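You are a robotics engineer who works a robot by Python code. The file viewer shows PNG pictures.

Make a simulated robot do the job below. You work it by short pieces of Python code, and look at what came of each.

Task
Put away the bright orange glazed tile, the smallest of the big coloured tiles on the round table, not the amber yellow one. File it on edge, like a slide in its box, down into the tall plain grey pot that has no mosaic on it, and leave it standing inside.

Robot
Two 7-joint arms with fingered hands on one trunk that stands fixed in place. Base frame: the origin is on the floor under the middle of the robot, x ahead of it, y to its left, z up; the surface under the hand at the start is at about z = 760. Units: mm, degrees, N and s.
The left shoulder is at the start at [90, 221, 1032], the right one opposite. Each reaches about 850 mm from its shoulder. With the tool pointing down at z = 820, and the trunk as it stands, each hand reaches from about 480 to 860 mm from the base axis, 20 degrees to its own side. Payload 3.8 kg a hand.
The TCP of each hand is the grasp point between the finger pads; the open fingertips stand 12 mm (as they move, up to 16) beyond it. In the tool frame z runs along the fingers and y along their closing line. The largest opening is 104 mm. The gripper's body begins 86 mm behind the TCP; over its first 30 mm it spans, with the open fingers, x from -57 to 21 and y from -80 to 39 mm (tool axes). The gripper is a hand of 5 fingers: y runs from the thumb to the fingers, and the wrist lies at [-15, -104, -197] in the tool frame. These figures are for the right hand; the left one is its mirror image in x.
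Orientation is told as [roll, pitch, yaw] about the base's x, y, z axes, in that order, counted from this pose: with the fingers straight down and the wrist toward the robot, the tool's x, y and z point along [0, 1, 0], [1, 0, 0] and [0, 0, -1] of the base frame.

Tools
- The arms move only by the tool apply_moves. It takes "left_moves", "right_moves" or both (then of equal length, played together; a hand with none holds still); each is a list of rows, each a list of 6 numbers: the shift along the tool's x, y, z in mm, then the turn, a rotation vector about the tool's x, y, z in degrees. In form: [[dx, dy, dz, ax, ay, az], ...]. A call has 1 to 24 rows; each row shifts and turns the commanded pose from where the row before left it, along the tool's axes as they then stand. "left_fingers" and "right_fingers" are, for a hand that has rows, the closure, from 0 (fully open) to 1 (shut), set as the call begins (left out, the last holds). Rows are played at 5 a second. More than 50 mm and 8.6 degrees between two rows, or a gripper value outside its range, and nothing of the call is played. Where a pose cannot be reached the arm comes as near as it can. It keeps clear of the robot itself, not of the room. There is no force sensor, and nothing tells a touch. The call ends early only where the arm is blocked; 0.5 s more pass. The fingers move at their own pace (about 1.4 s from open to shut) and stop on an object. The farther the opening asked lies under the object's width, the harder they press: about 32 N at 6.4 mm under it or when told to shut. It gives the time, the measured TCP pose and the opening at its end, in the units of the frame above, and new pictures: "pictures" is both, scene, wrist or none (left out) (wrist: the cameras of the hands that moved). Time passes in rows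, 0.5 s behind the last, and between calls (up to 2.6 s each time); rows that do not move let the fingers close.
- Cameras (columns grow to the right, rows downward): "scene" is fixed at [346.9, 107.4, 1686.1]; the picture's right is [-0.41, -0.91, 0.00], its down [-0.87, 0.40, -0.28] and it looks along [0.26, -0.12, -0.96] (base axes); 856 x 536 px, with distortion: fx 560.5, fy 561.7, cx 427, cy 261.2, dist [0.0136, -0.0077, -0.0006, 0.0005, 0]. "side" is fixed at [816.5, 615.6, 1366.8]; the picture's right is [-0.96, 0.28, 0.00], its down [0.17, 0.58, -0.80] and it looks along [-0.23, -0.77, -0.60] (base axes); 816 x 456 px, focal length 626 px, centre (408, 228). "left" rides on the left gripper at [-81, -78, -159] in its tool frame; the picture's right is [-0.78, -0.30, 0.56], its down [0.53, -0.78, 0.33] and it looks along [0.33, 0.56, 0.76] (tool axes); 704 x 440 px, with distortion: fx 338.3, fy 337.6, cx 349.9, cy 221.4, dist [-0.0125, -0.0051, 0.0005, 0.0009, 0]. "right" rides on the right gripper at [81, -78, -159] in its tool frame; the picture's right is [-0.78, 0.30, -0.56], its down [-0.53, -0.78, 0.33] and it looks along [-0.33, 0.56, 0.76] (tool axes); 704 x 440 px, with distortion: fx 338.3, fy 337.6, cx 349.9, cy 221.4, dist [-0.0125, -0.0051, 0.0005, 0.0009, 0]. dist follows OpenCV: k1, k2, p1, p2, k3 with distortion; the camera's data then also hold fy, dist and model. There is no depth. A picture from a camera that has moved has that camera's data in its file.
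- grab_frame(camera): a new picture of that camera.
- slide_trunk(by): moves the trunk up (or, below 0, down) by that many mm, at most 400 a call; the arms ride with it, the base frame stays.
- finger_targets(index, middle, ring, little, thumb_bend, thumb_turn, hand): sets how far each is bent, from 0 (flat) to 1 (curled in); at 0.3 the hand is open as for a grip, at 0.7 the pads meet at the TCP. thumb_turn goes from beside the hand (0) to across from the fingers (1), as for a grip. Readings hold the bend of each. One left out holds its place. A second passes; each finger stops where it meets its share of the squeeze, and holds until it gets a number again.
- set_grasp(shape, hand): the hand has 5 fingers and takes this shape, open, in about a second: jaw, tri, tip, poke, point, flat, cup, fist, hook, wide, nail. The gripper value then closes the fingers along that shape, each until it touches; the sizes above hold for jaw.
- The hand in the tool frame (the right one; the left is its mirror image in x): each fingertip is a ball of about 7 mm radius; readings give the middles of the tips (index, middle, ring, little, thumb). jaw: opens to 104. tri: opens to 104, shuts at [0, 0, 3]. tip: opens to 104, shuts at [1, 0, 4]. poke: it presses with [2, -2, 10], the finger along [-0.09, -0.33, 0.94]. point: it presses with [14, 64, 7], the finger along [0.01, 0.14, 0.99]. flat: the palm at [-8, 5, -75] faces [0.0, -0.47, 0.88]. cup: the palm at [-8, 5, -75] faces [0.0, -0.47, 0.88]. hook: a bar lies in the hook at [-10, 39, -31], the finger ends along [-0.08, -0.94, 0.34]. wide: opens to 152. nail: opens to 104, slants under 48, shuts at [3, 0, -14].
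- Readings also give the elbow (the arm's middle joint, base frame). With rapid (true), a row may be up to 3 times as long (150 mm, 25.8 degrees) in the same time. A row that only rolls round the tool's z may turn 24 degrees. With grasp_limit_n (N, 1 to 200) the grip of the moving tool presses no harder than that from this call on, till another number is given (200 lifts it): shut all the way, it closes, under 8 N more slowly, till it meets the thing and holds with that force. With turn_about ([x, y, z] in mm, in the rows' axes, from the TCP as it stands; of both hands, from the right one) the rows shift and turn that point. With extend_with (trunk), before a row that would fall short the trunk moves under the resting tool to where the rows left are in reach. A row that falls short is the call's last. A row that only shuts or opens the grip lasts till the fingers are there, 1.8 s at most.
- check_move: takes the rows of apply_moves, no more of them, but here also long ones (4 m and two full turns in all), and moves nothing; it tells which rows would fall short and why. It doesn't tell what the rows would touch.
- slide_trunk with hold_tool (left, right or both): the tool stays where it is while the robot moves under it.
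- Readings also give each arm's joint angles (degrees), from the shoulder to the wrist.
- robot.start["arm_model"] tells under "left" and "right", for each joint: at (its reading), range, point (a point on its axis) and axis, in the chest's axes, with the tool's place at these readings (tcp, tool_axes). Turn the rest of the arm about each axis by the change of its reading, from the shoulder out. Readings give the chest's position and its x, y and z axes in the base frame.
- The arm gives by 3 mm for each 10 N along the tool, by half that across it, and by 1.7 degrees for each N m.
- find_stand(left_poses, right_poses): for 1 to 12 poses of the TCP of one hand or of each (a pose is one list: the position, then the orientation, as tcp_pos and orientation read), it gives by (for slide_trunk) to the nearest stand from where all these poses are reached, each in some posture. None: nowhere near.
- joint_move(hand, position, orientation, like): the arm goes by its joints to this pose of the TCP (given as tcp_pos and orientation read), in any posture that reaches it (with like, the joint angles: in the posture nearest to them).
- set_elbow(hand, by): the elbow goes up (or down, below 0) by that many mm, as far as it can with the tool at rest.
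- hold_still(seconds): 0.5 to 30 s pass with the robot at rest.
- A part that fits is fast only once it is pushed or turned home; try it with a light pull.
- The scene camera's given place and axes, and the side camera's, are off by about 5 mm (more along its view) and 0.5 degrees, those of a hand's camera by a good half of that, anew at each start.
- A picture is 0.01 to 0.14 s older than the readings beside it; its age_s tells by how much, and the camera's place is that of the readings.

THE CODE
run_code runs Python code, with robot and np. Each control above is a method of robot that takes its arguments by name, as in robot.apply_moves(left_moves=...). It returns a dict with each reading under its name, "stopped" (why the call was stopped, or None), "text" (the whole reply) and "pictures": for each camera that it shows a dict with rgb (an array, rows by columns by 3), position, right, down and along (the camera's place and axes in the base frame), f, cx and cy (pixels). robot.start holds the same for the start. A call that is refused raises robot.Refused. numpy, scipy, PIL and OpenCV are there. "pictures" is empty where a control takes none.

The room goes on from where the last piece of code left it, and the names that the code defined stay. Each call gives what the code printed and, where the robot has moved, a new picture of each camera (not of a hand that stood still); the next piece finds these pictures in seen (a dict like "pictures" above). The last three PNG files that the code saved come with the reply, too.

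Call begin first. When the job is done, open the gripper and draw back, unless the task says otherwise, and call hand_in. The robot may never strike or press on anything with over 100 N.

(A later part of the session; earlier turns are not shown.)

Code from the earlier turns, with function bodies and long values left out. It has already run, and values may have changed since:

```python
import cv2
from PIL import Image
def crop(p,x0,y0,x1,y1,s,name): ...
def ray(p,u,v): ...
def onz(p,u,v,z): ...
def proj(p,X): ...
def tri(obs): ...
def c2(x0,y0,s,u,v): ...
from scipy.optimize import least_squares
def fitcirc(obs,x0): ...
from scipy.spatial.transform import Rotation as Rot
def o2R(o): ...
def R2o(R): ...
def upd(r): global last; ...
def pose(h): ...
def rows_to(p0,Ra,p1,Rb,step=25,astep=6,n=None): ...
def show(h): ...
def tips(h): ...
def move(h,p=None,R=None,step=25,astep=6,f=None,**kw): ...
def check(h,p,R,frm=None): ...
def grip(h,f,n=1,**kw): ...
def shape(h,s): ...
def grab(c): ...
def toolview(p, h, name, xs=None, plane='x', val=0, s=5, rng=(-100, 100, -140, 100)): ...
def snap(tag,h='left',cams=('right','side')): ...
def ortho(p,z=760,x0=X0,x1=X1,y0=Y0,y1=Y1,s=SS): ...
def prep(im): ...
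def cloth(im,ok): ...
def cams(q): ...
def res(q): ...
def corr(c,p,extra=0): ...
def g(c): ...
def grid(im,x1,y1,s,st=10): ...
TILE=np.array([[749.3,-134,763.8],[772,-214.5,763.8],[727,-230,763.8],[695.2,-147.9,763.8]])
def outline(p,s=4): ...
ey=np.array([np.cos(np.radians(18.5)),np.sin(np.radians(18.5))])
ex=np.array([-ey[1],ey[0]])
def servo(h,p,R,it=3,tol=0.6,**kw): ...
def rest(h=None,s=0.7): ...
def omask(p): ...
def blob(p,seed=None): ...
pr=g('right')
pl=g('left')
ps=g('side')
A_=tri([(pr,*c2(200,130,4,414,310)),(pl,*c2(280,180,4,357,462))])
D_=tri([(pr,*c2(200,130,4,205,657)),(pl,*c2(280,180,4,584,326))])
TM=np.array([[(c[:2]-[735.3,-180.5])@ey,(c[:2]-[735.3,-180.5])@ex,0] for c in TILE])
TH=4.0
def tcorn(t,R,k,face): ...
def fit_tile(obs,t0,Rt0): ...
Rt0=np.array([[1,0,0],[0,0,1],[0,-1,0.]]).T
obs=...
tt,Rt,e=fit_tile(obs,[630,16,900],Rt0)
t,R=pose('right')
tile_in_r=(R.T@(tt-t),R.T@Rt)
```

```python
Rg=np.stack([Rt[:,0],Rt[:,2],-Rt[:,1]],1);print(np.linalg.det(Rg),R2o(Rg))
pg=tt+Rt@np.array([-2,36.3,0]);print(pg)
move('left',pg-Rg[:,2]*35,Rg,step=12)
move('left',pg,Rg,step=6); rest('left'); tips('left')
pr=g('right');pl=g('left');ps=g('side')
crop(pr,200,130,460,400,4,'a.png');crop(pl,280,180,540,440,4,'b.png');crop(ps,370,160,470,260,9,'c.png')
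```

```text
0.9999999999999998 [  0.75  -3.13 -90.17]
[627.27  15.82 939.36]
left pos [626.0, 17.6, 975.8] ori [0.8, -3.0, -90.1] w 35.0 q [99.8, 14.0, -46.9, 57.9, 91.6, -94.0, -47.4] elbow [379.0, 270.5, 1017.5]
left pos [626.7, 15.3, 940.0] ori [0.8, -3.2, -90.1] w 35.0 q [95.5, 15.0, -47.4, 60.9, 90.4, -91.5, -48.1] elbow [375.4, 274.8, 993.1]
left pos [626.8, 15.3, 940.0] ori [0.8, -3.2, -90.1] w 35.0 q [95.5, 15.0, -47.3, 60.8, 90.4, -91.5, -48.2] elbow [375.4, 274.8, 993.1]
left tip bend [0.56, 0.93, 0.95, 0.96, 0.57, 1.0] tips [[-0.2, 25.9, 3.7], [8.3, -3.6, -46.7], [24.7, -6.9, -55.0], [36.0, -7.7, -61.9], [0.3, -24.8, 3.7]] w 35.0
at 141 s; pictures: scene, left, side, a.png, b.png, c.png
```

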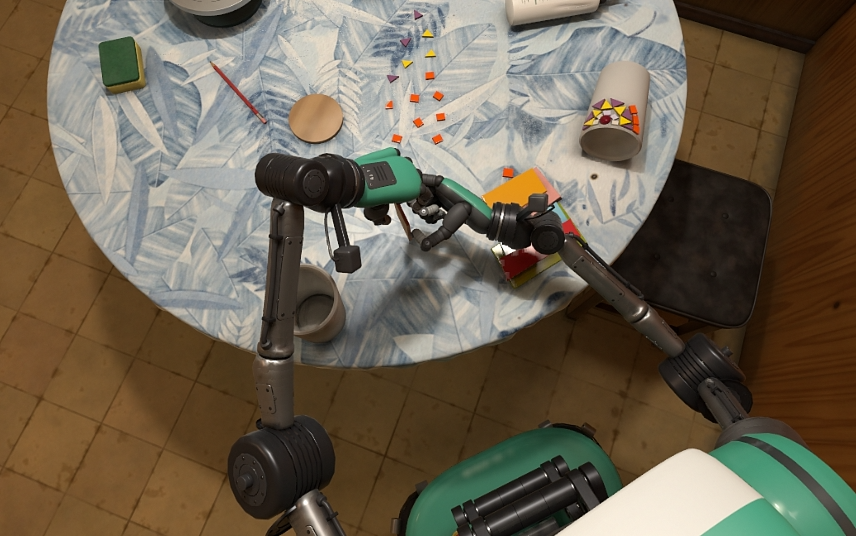

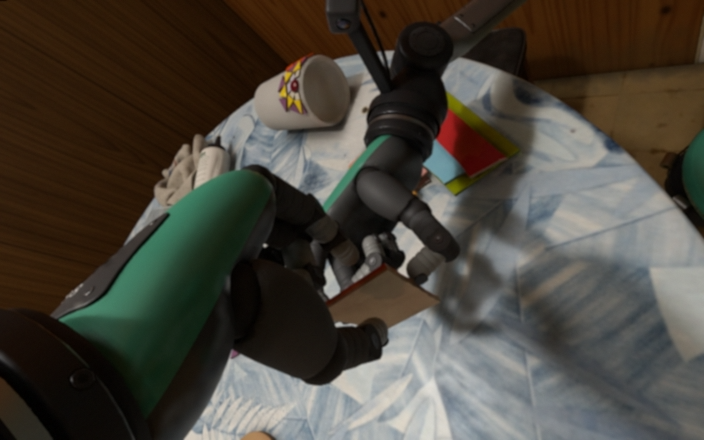

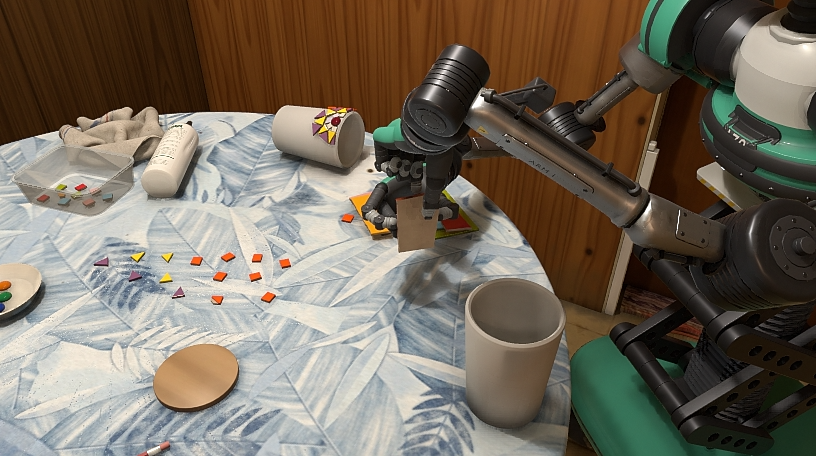

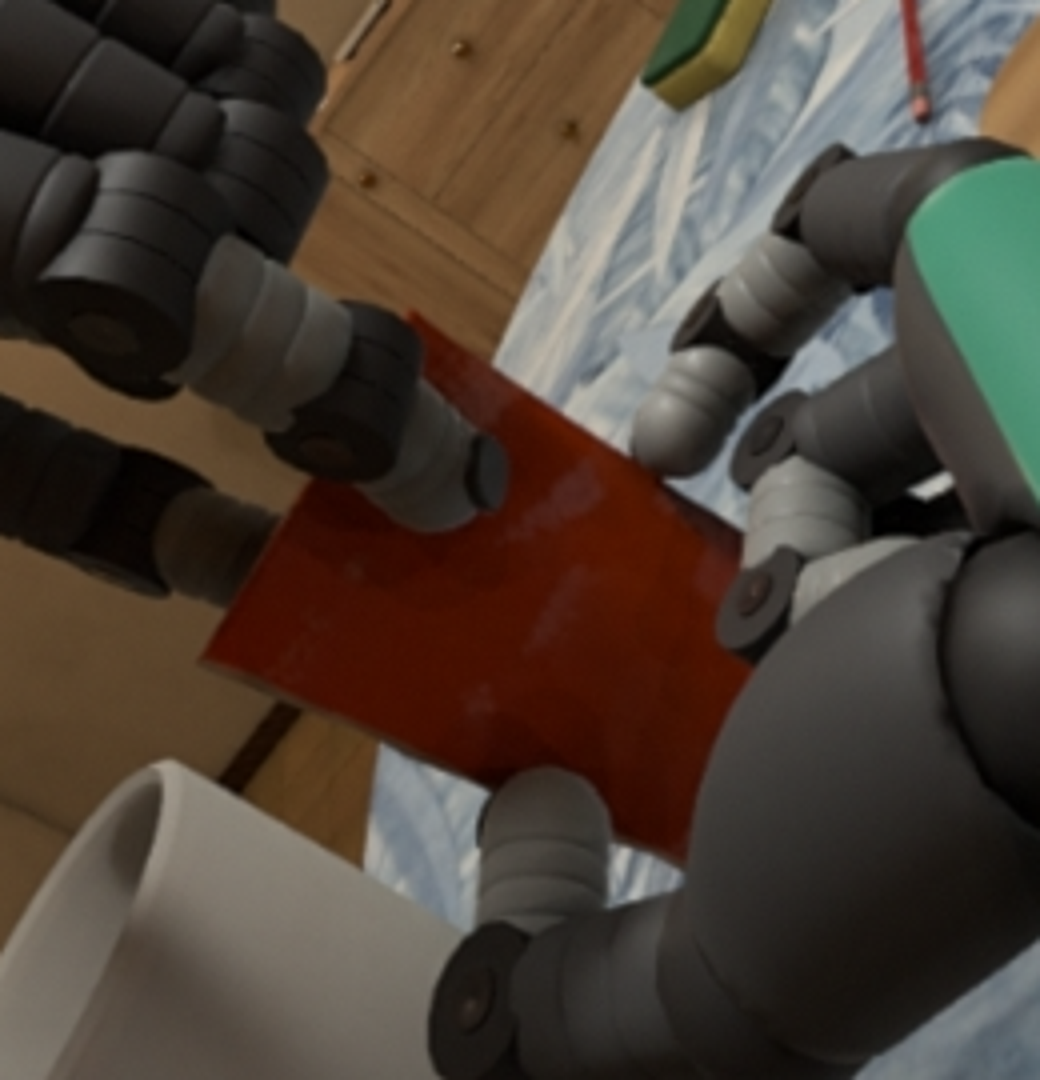

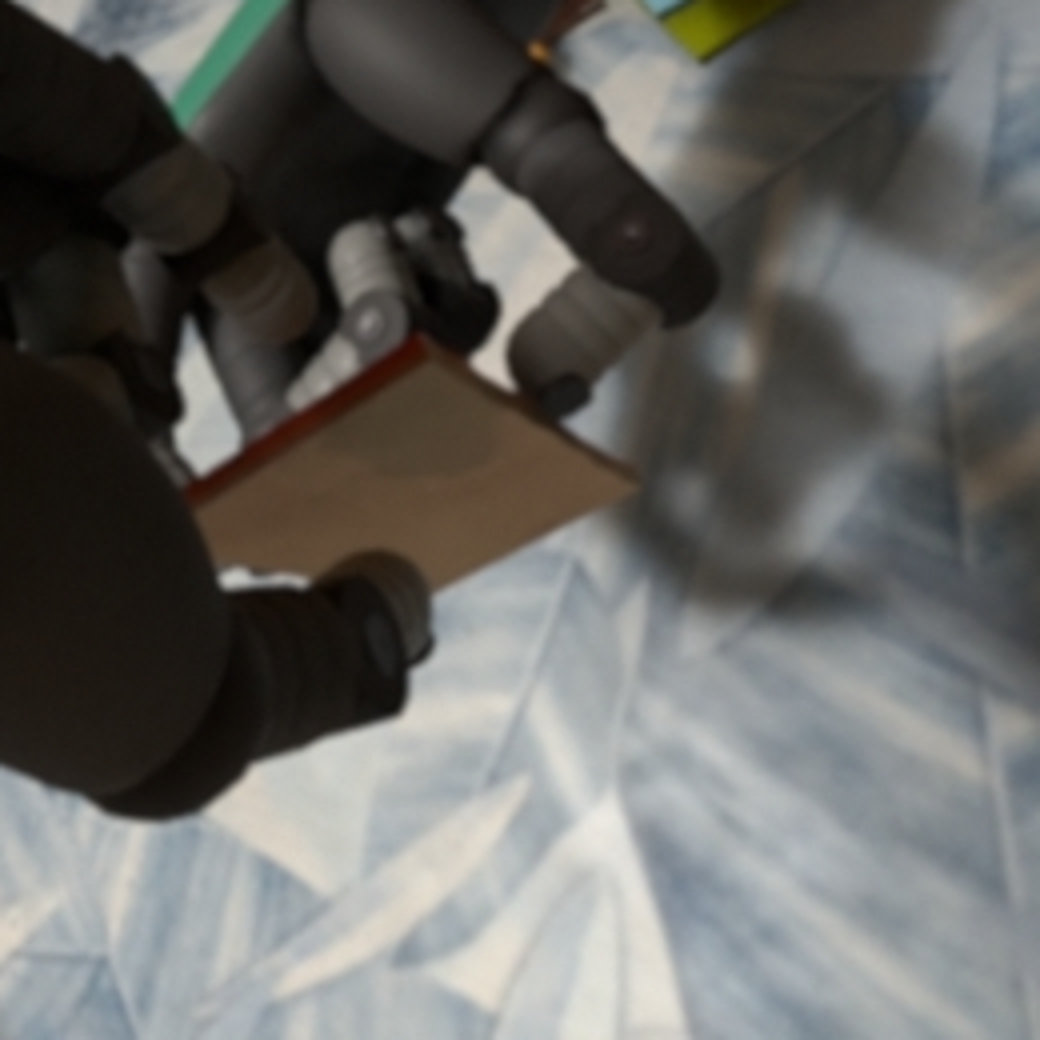

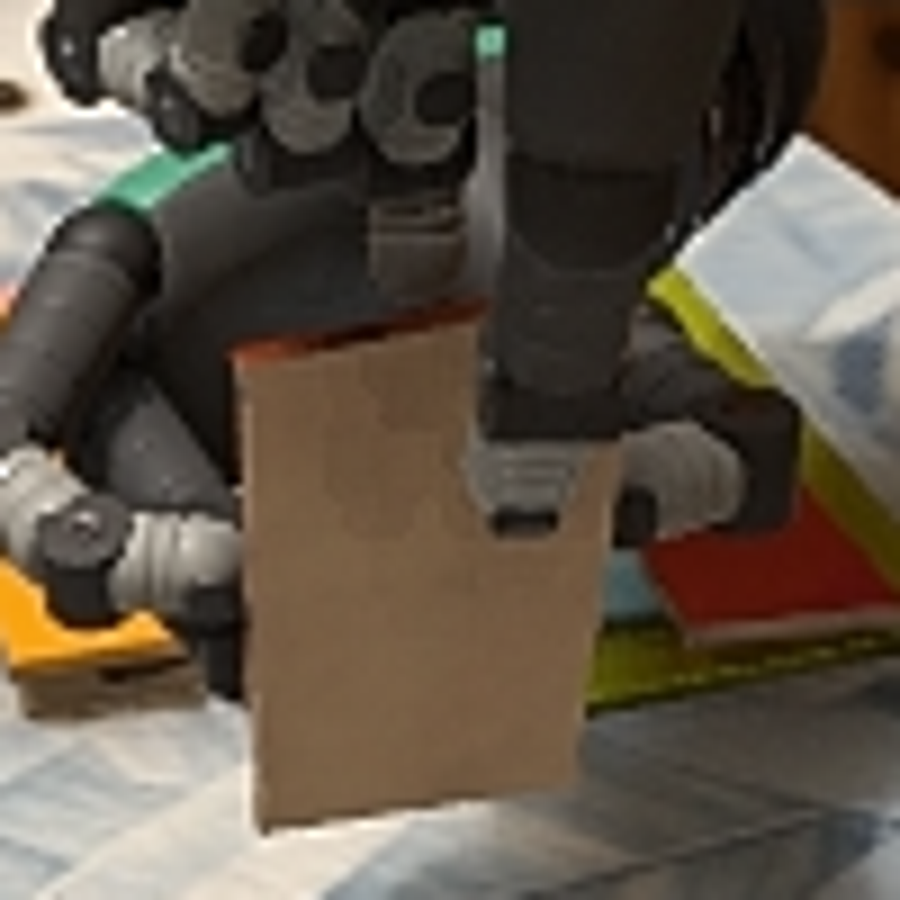

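```python
grip('left',0.78);grip('left',0.89);rest('left',1.0);tips('left')
pr=g('right');pl=g('left');ps=g('side')
def drawtile(p,t,R,box,s,extra=()):
    x0,y0,x1,y1=box
    im=cv2.resize(p['rgb'][y0:y1,x0:x1],None,fx=s,fy=s,interpolation=cv2.INTER_CUBIC);im=(255*(im/255.)**0.7).astype(np.uint8)
    def px(X): return np.round((proj(p,X)-[x0,y0]+.5)*s-.5).astype(np.int32)
    if t is not None:
        for face,col in((1,(0,255,255)),(-1,(0,255,0))): cv2.polylines(im,[px([tcorn(t,R,k,face) for k in range(4)])],True,col,1)
    for X in extra: cv2.polylines(im,[px(X)],True,(255,255,0),1)
    return im
Image.fromarray(np.hstack([drawtile(pr,tt,Rt,(220,170,420,370),4),drawtile(pl,tt,Rt,(270,200,470,400),4)])).save('a.png')
t,R=pose('left');print('tile in left',R.T@(tt-t),R.T@(tt+Rt@[0,33,0]-t))
```

```text
left tip bend [0.7, 0.94, 0.96, 0.97, 0.63, 1.0] tips [[0.2, 10.3, 1.5], [8.8, -3.7, -48.7], [24.9, -6.6, -57.4], [35.7, -8.2, -63.0], [-1.4, -11.1, 1.4]] w 20.7
left tip bend [0.64, 0.93, 0.95, 0.96, 0.66, 1.0] tips [[0.2, 13.6, 3.6], [7.8, -3.1, -47.8], [25.7, -7.3, -56.3], [36.0, -8.2, -61.7], [0.0, -12.8, 3.1]] w 9.9
left pos [626.8, 15.3, 940.0] ori [0.8, -3.2, -90.1] w 9.8 q [95.5, 15.0, -47.3, 60.8, 90.4, -91.5, -48.2] elbow [375.4, 274.8, 993.1]
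left tip bend [0.64, 0.93, 0.95, 0.96, 0.66, 1.0] tips [[0.2, 13.6, 3.6], [7.8, -3.1, -47.8], [25.7, -7.3, -56.3], [36.0, -8.2, -61.7], [0.0, -12.8, 3.1]] w 9.8
tile in left [ 2.43 -0.6  36.91] [ 2.46 -0.56  3.91]
at 144 s; pictures: scene, left, side, a.png
```

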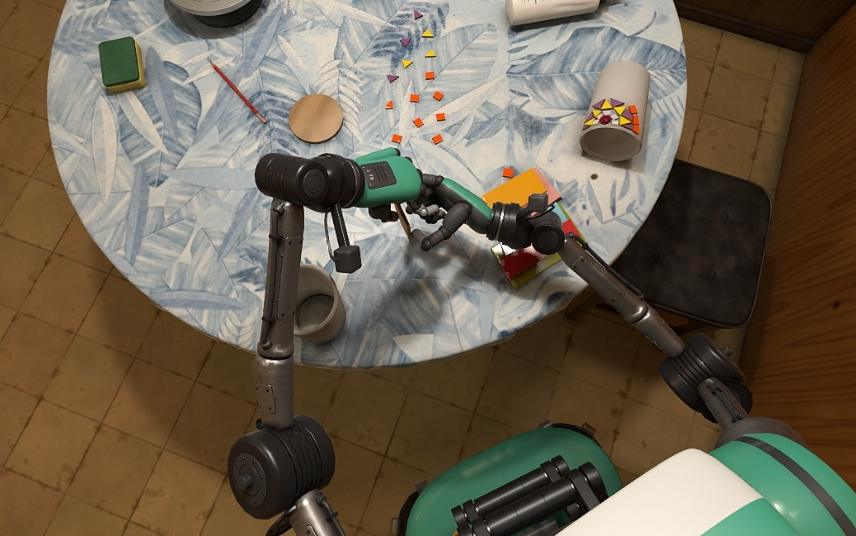

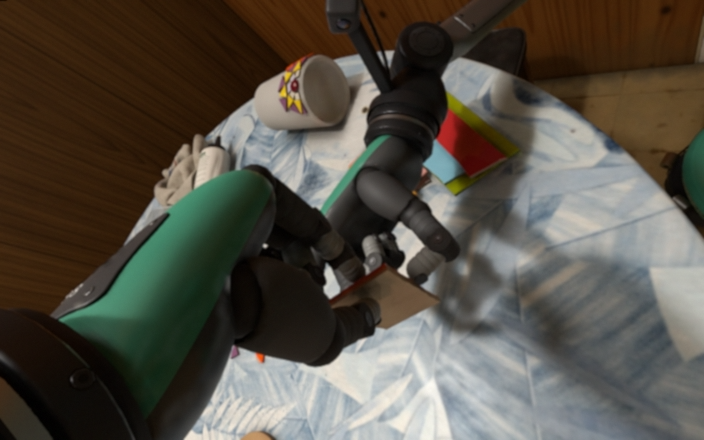

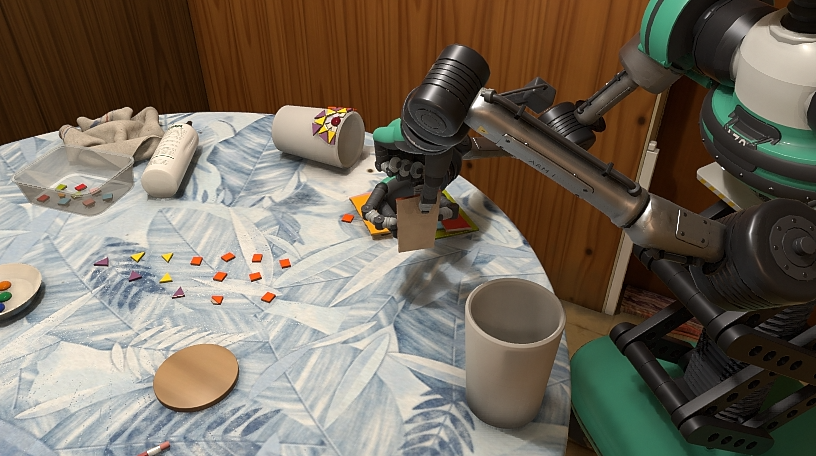

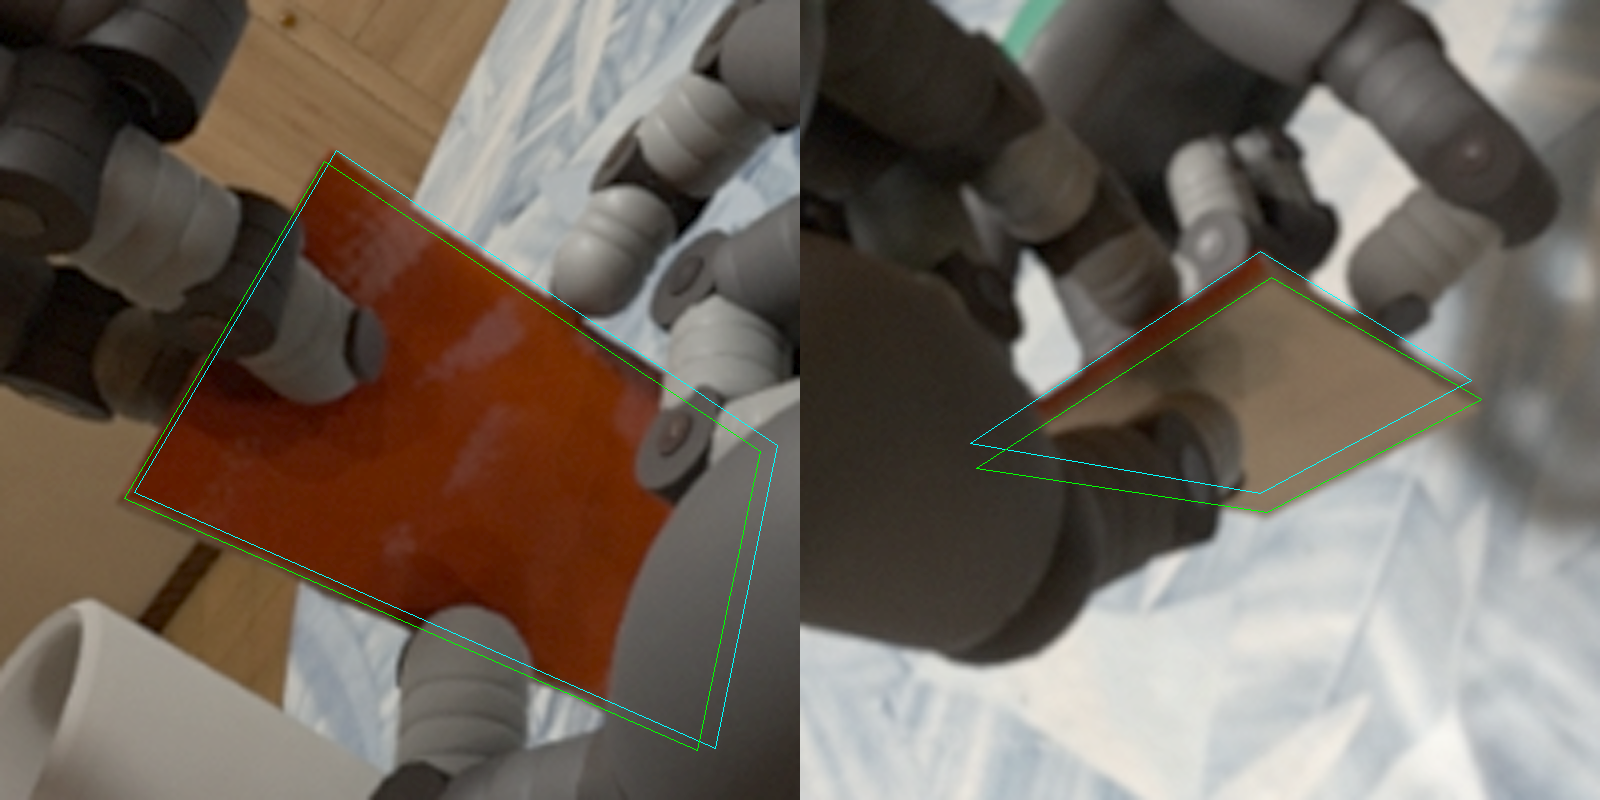

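```python
grip('left',1.0,grasp_limit_n=10);rest('left',1.5);tips('left');rest('left',1.5);tips('left');tips('right')
pr=g('right');pl=g('left');ps=g('side')
Image.fromarray(np.hstack([drawtile(pr,tt,Rt,(220,170,420,370),4),drawtile(pl,tt,Rt,(270,200,470,400),4)])).save('a.png')
```

```text
left tip bend [0.69, 0.94, 0.96, 0.98, 0.69, 1.0] tips [[-1.1, 6.4, 4.3], [9.3, -2.9, -48.8], [25.2, -7.3, -56.8], [35.9, -7.9, -64.2], [-0.2, -8.4, 2.5]] w 0.6
left pos [627.0, 15.3, 939.7] ori [0.8, -3.2, -90.1] w 0.3 q [95.5, 15.0, -47.3, 60.8, 90.3, -91.4, -48.2] elbow [375.4, 274.8, 993.1]
left tip bend [0.69, 1.0, 1.0, 1.0, 0.69, 1.0] tips [[-3.0, 6.0, 4.8], [8.5, -2.0, -58.1], [25.2, -4.9, -64.8], [37.1, -5.2, -70.0], [-1.3, -9.4, 2.7]] w 0.3
left pos [627.0, 15.2, 939.8] ori [0.8, -3.2, -90.1] w 0.3 q [95.5, 15.0, -47.3, 60.8, 90.3, -91.4, -48.2] elbow [375.4, 274.8, 993.1]
left tip bend [0.69, 1.0, 1.0, 1.0, 0.69, 1.0] tips [[-3.0, 6.0, 4.8], [8.5, -2.0, -58.1], [25.2, -4.9, -64.8], [37.1, -5.2, -70.0], [-1.3, -9.4, 2.7]] w 0.3
right nail bend [0.61, 0.99, 1.0, 1.0, 0.4, 1.0] tips [[1.5, 30.4, -13.7], [-8.3, -0.7, -56.5], [-24.7, -6.1, -62.9], [-37.4, -5.7, -69.4], [1.2, -31.0, -13.4]] w 44.2
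at 148 s; pictures: scene, left, side, a.png
```

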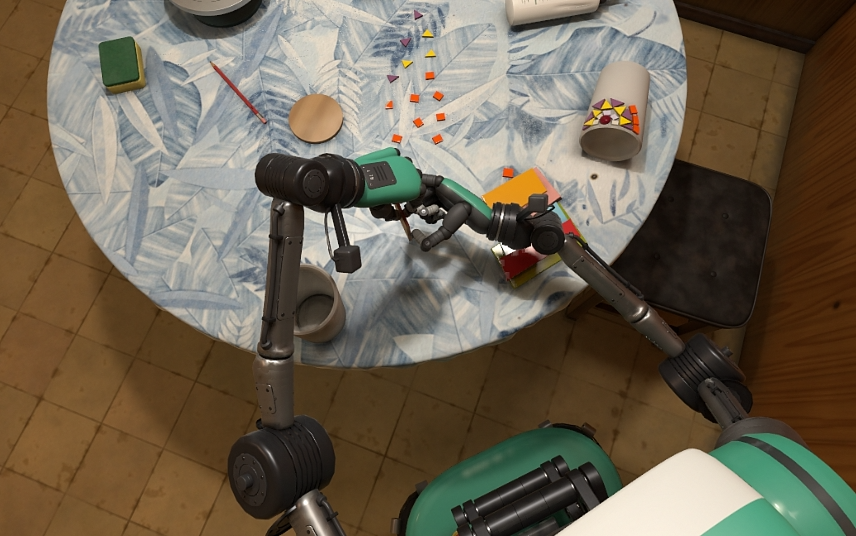

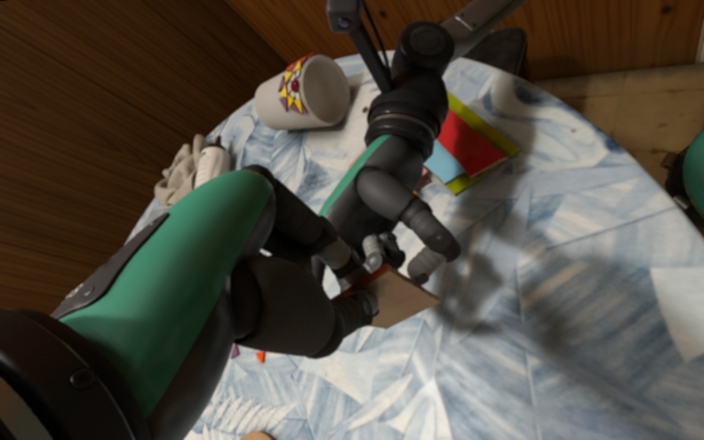

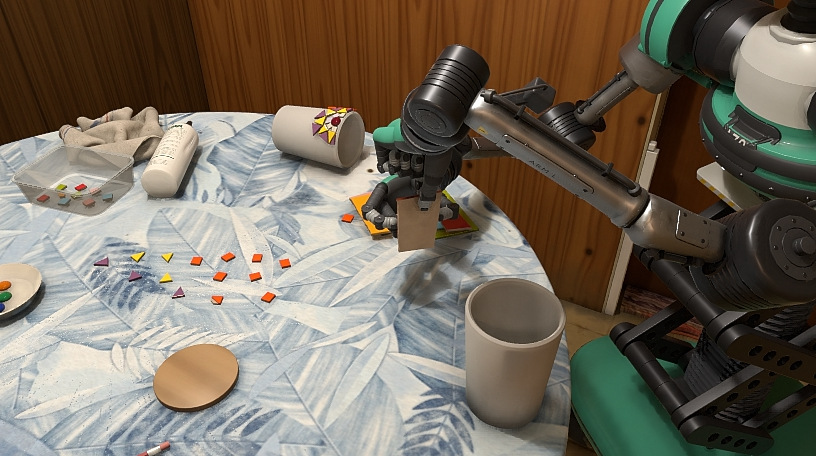

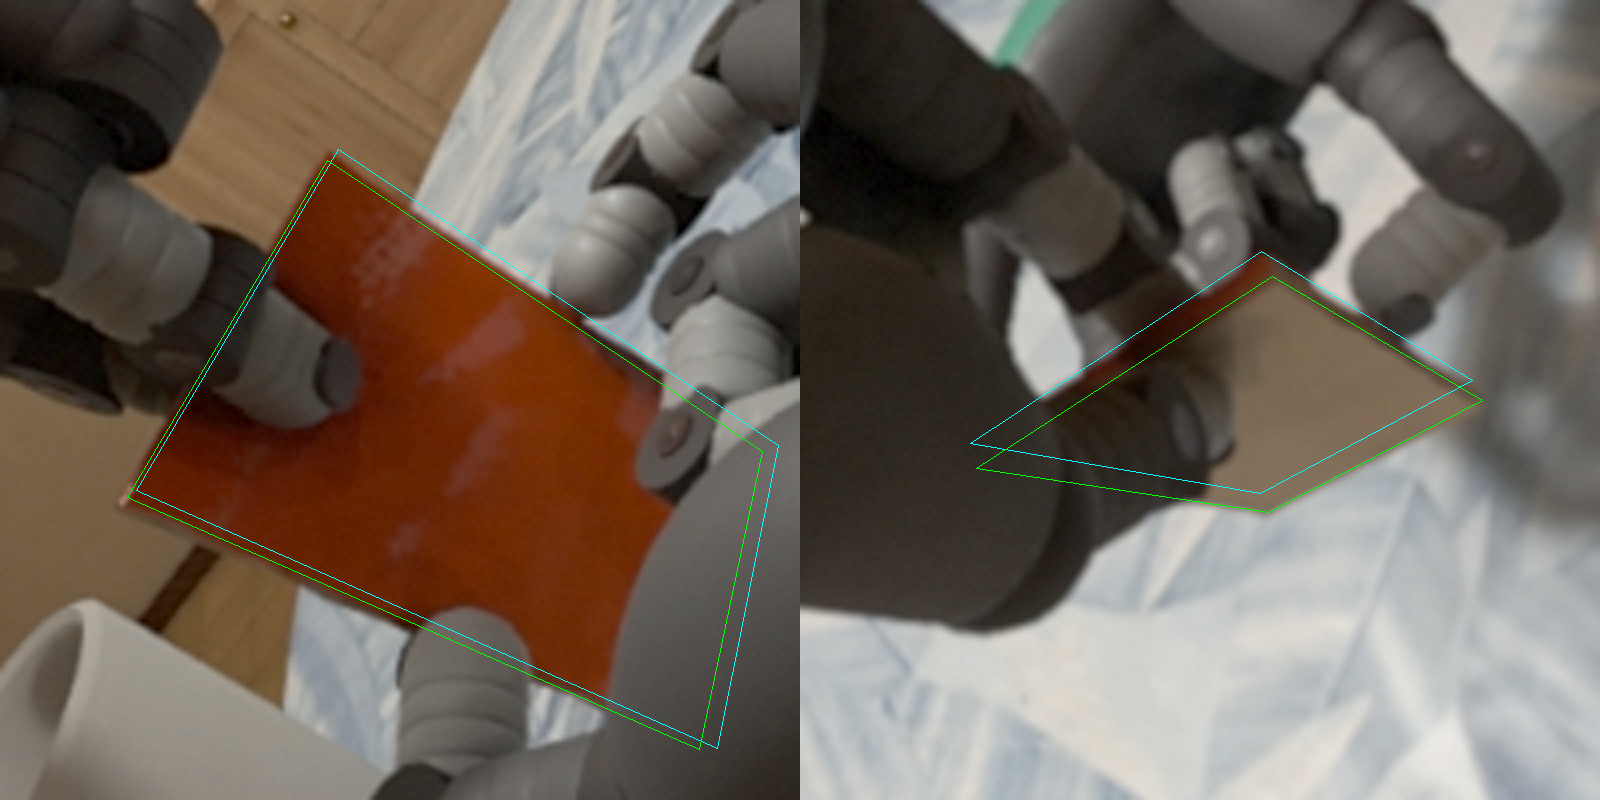

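```python
grip('right',0.40);rest('left',1.5);tips('left');tips('right')
pr=g('right');pl=g('left');ps=g('side')
Image.fromarray(np.hstack([drawtile(pr,tt,Rt,(220,170,420,370),4),drawtile(pl,tt,Rt,(270,200,470,400),4)])).save('a.png')
```

```text
right nail bend [0.49, 0.93, 0.96, 0.97, 0.39, 1.0] tips [[0.4, 37.9, -2.5], [-9.1, -4.8, -46.6], [-25.1, -7.7, -57.3], [-36.7, -6.8, -63.3], [0.2, -39.3, -3.5]] w 62.5
left pos [626.8, 15.3, 939.9] ori [0.8, -3.2, -90.1] w 0.3 q [95.5, 15.0, -47.3, 60.9, 90.4, -91.5, -48.2] elbow [375.4, 274.8, 993.1]
left tip bend [0.69, 1.0, 1.0, 1.0, 0.69, 1.0] tips [[-3.0, 6.0, 4.8], [8.5, -2.0, -58.1], [25.1, -3.0, -65.8], [37.1, -5.2, -70.0], [-1.3, -9.4, 2.7]] w 0.3
right nail bend [0.49, 0.93, 0.95, 0.96, 0.39, 1.0] tips [[0.4, 37.9, -2.5], [-9.1, -4.8, -46.6], [-24.7, -7.4, -55.4], [-35.8, -7.6, -61.8], [0.2, -39.3, -3.5]] w 62.8
at 151 s; pictures: scene, right, side, a.png
```

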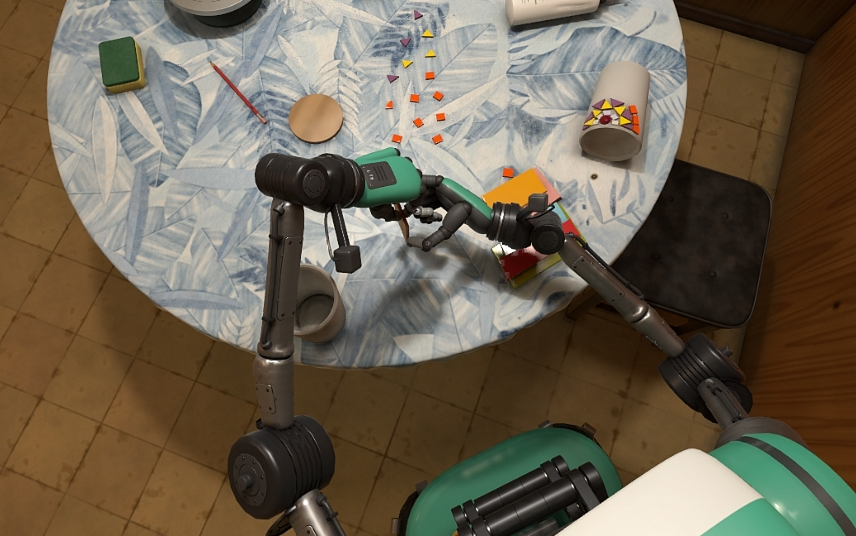

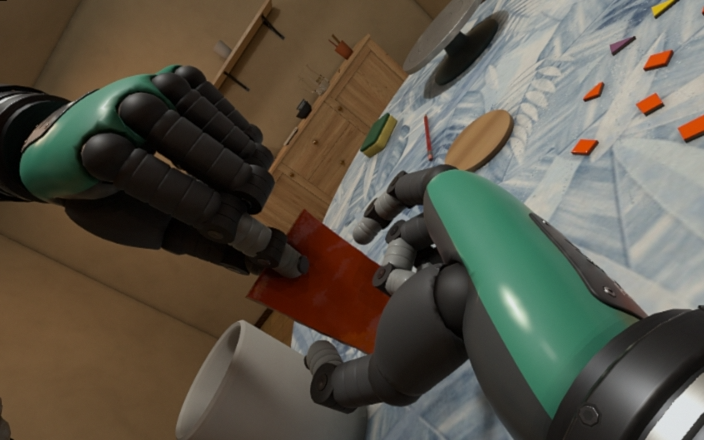

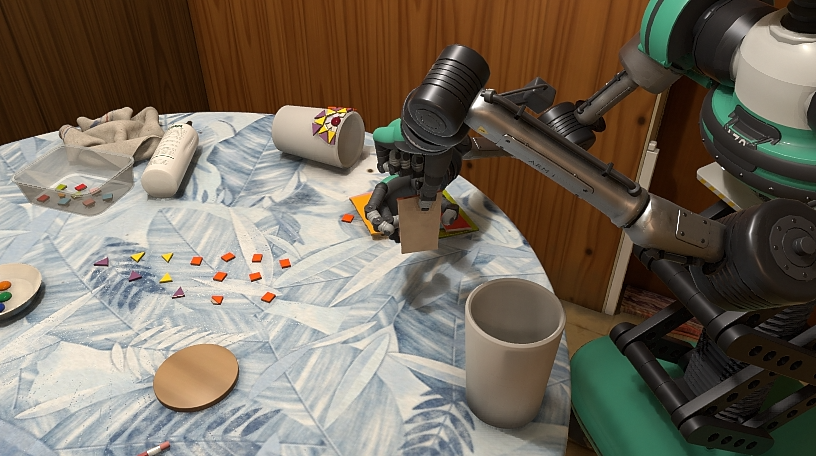

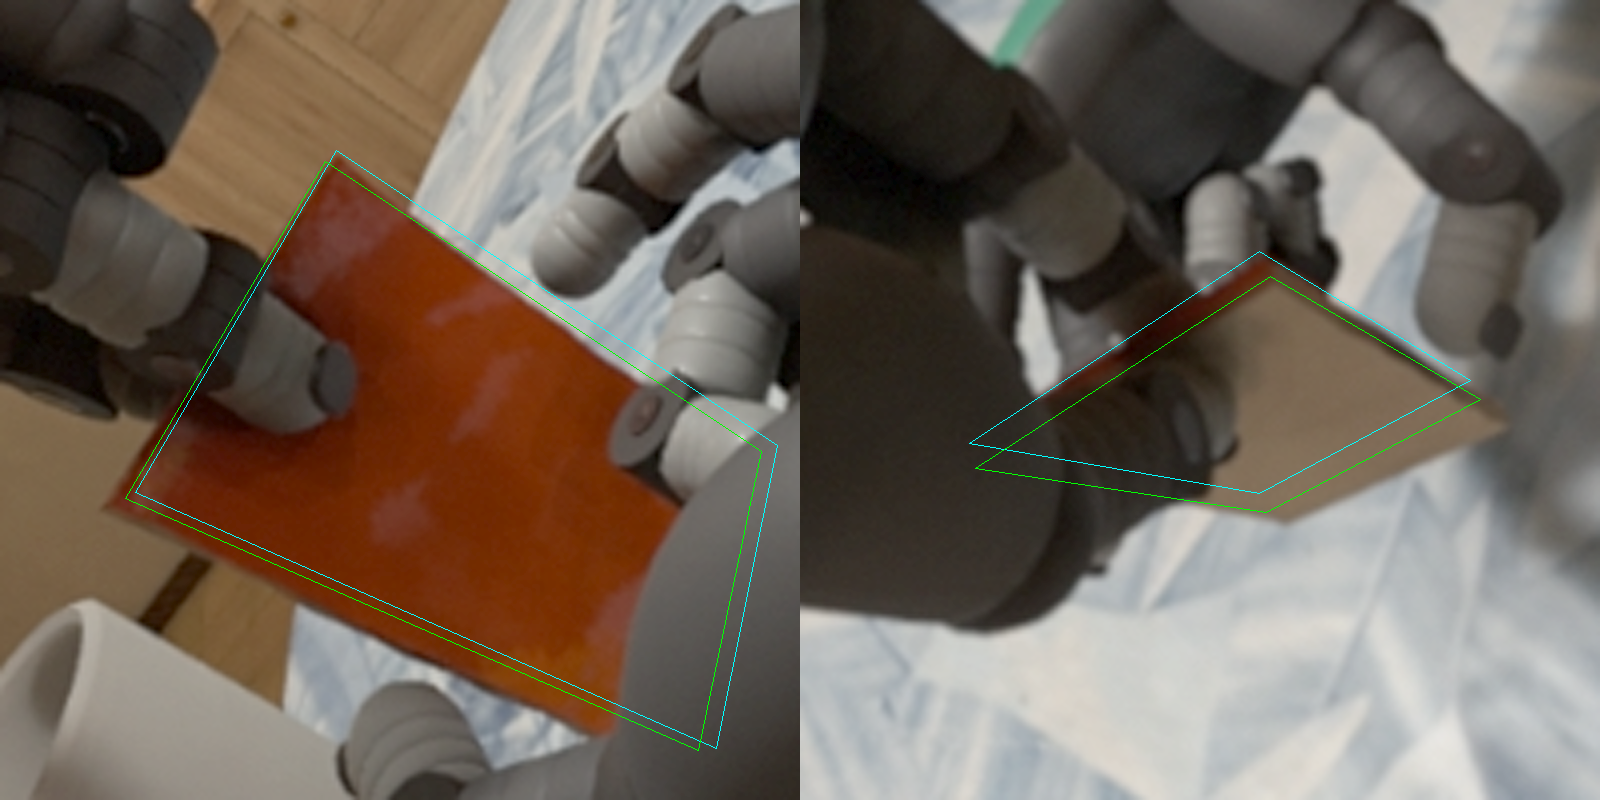

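```python
move('right',[630,-25,900],o2R([90,0,0]),step=10)
move('right',[650,-70,915],o2R([90,0,0]),step=15)
rest('left');tips('left')
pr=g('right');pl=g('left');ps=g('side')
Image.fromarray(drawtile(pr,tt,Rt,(170,130,370,330),5)).save('a.png')
Image.fromarray(drawtile(pl,None,Rt,(280,220,480,360),6)).save('b.png')
Image.fromarray(drawtile(ps,None,Rt,(370,170,470,270),9)).save('c.png')
```

```text
right pos [631.4, -26.1, 901.8] ori [90.2, 0.1, -0.2] w 62.8 q [41.5, 25.5, -21.8, 96.5, 92.2, -34.6, 36.6] elbow [227.8, -337.5, 800.2]
right pos [651.2, -72.5, 915.6] ori [90.2, 0.1, -0.1] w 62.8 q [44.3, 26.9, -17.1, 91.5, 98.3, -40.6, 32.2] elbow [238.7, -351.2, 809.6]
left pos [626.8, 15.3, 939.9] ori [0.8, -3.2, -90.1] w 0.1 q [95.5, 15.0, -47.3, 60.8, 90.4, -91.5, -48.2] elbow [375.4, 274.8, 993.1]
left tip bend [0.69, 1.0, 1.0, 1.0, 0.69, 1.0] tips [[-1.3, 6.3, 3.6], [8.5, -2.0, -58.1], [25.1, -3.0, -65.8], [37.1, -5.2, -70.0], [-0.9, -7.9, 3.1]] w 0.1
at 155 s; pictures: scene, right, side, a.png, b.png, c.png
```

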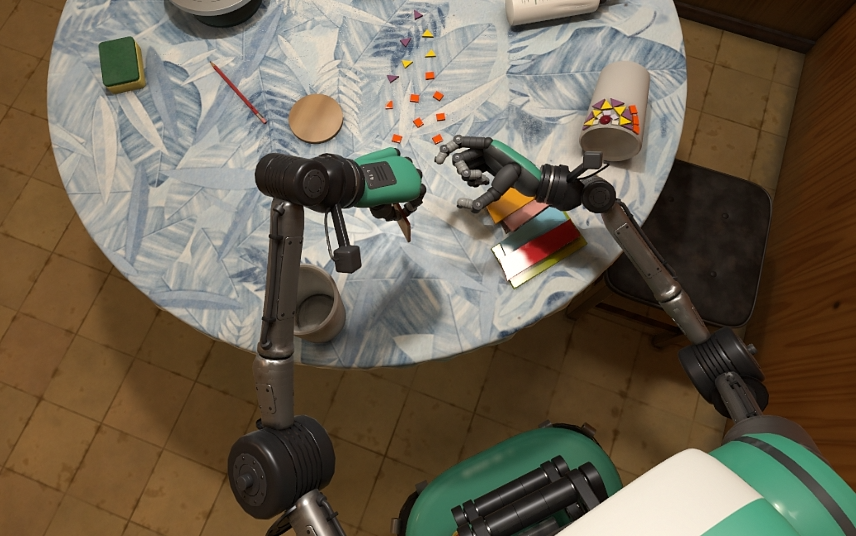

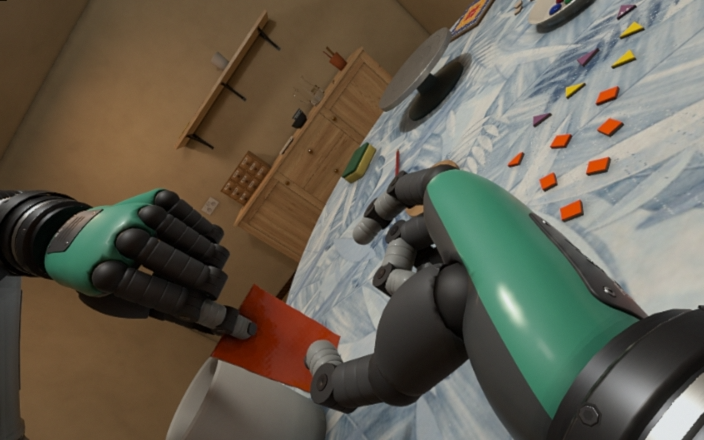

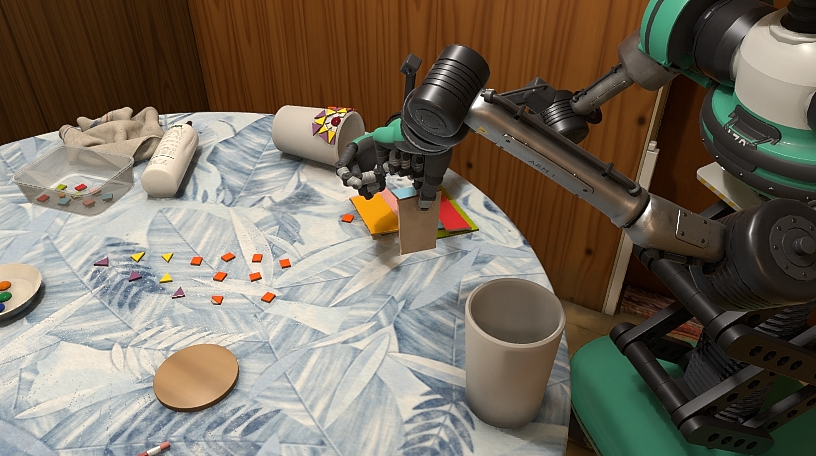

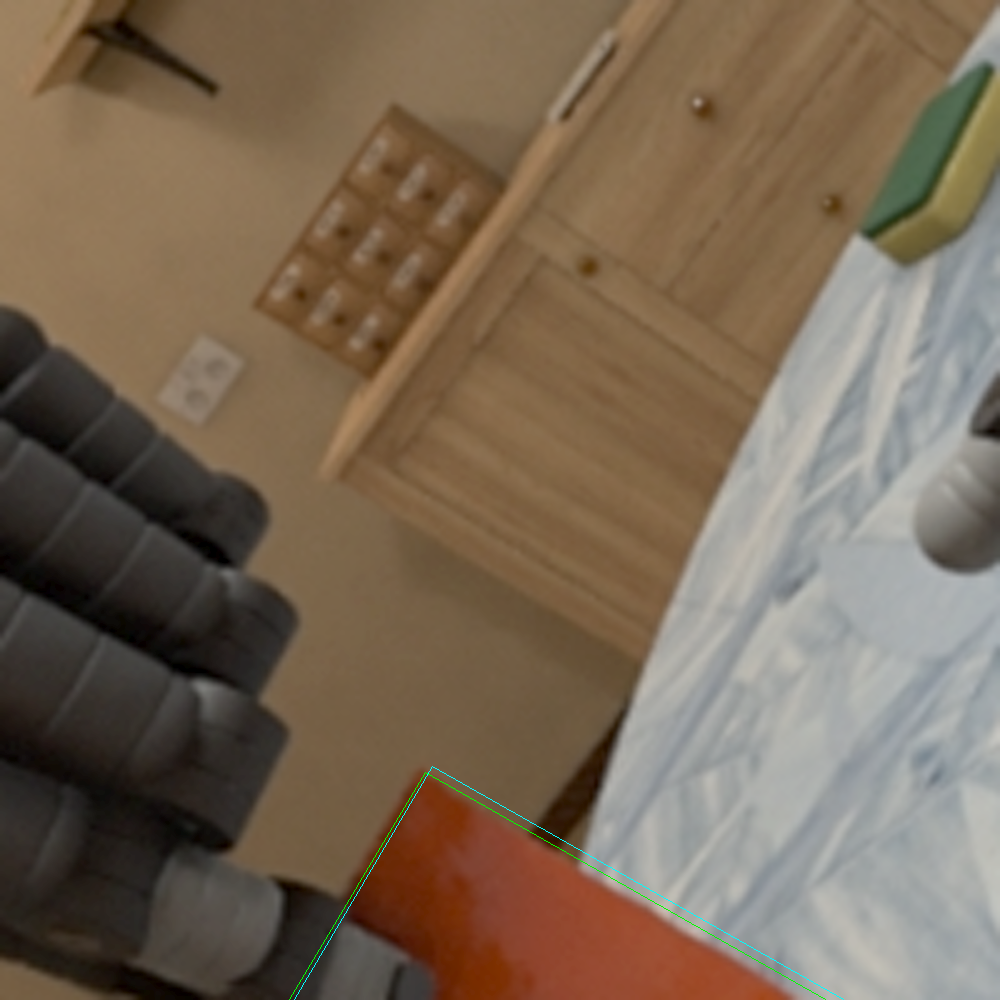

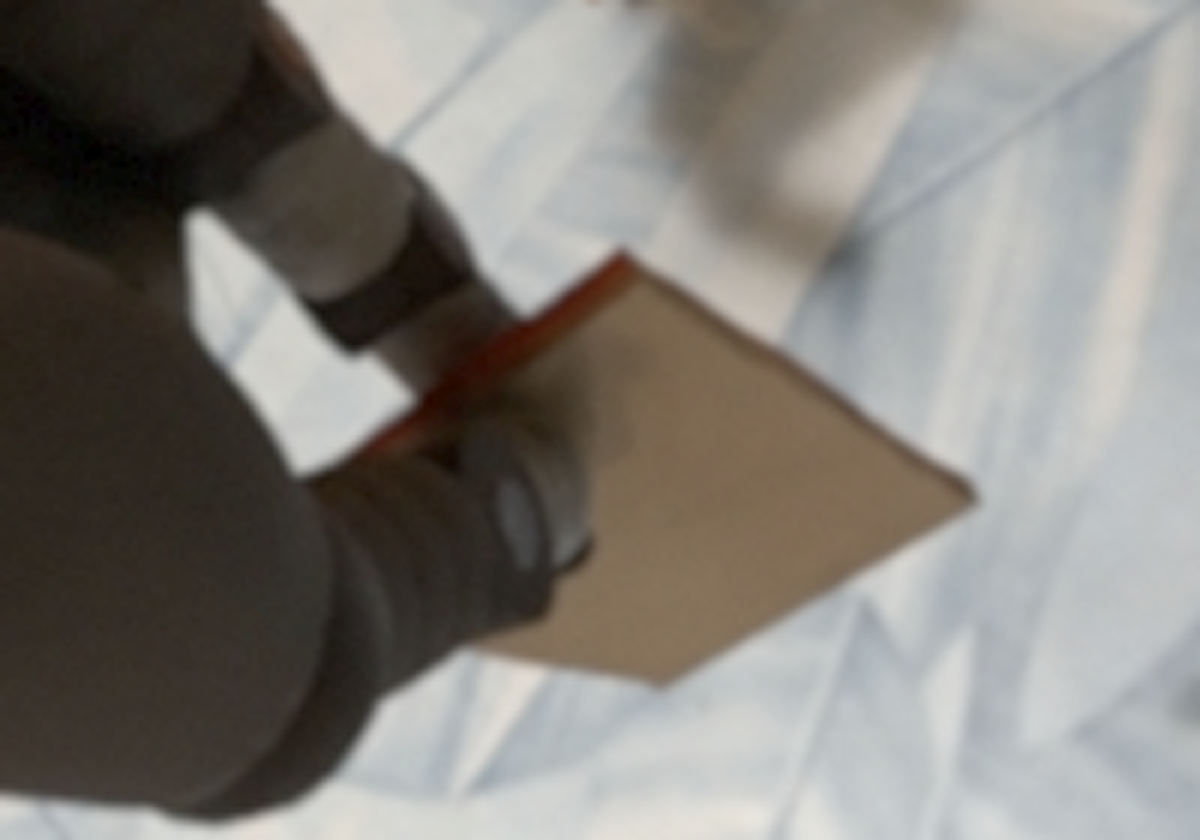

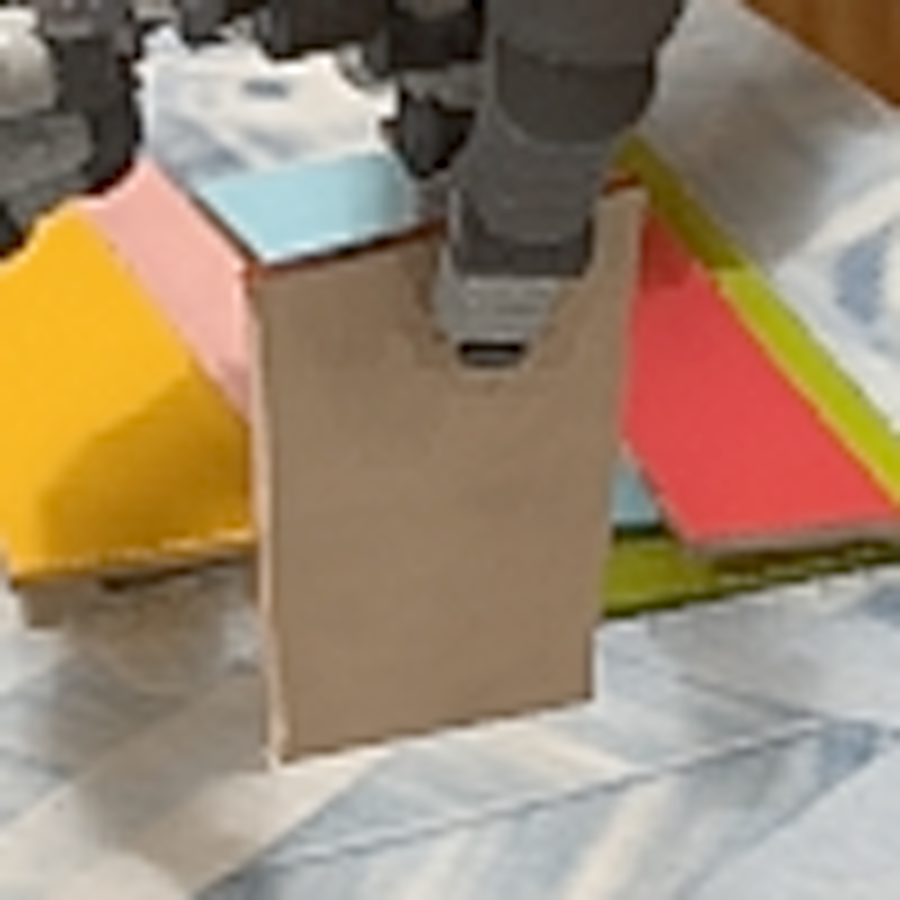

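```python
obs=[(pr,0,1,c2(170,130,5,420,770)),(pl,3,1,c2(280,220,6,622,245)),(pl,1,-1,c2(280,220,6,664,688)),(pl,2,-1,c2(280,220,6,980,500)),(pl,3,-1,c2(280,220,6,640,280)),
(ps,0,-1,c2(370,170,9,262,288)),(ps,3,-1,c2(370,170,9,647,194)),(ps,1,-1,c2(370,170,9,288,764)),(ps,2,-1,c2(370,170,9,593,697))]
tt,Rt,e=fit_tile(obs,tt,Rt);print(tt,e)
t,R=pose('left');tl=(R.T@(tt-t),R.T@Rt);print(tl[0],np.round(tl[1],3).tolist())
print([tcorn(tl[0],tl[1],k,0) for k in range(4)])
ims=[drawtile(pl,tt,Rt,(300,240,470,360),4)]
for k in range(3):
    rest(None,2);tips('left');ims.append(drawtile(g('left'),tt,Rt,(300,240,470,360),4))
Image.fromarray(np.vstack([np.hstack(ims[:2]),np.hstack(ims[2:])])).save('a.png')
```

```text
[628.53  17.1  903.95] [0.53 0.55 0.47 0.38 0.57 0.82 1.09 0.71 0.16]
[ 1.22 -3.81 35.81] [[0.998, 0.01, 0.065], [-0.065, 0.042, 0.997], [0.007, -0.999, 0.042]]
[array([29.59, -3.97, -3.61]), array([24.75, -7.2 , 79.83]), array([-22.74,  -4.13,  79.91]), array([-25.97,  -0.19,  -7.99])]
left tip bend [0.69, 1.0, 1.0, 1.0, 0.69, 1.0] tips [[-1.3, 6.3, 3.6], [8.5, -2.0, -58.1], [25.1, -3.0, -65.8], [37.1, -5.2, -70.0], [-0.9, -7.9, 3.1]] w 0.1
left tip bend [0.69, 1.0, 1.0, 1.0, 0.69, 1.0] tips [[-1.3, 6.3, 3.6], [8.5, -2.0, -58.1], [25.1, -3.0, -65.8], [37.1, -5.2, -70.0], [0.1, -7.8, 3.3]] w 0.1
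left tip bend [0.69, 1.0, 1.0, 1.0, 0.69, 1.0] tips [[-1.3, 6.3, 3.6], [8.5, -2.0, -58.1], [25.1, -3.0, -65.8], [37.1, -5.2, -70.0], [0.1, -7.8, 3.3]] w 0.1
at 161 s; pictures: scene, side, a.png
```

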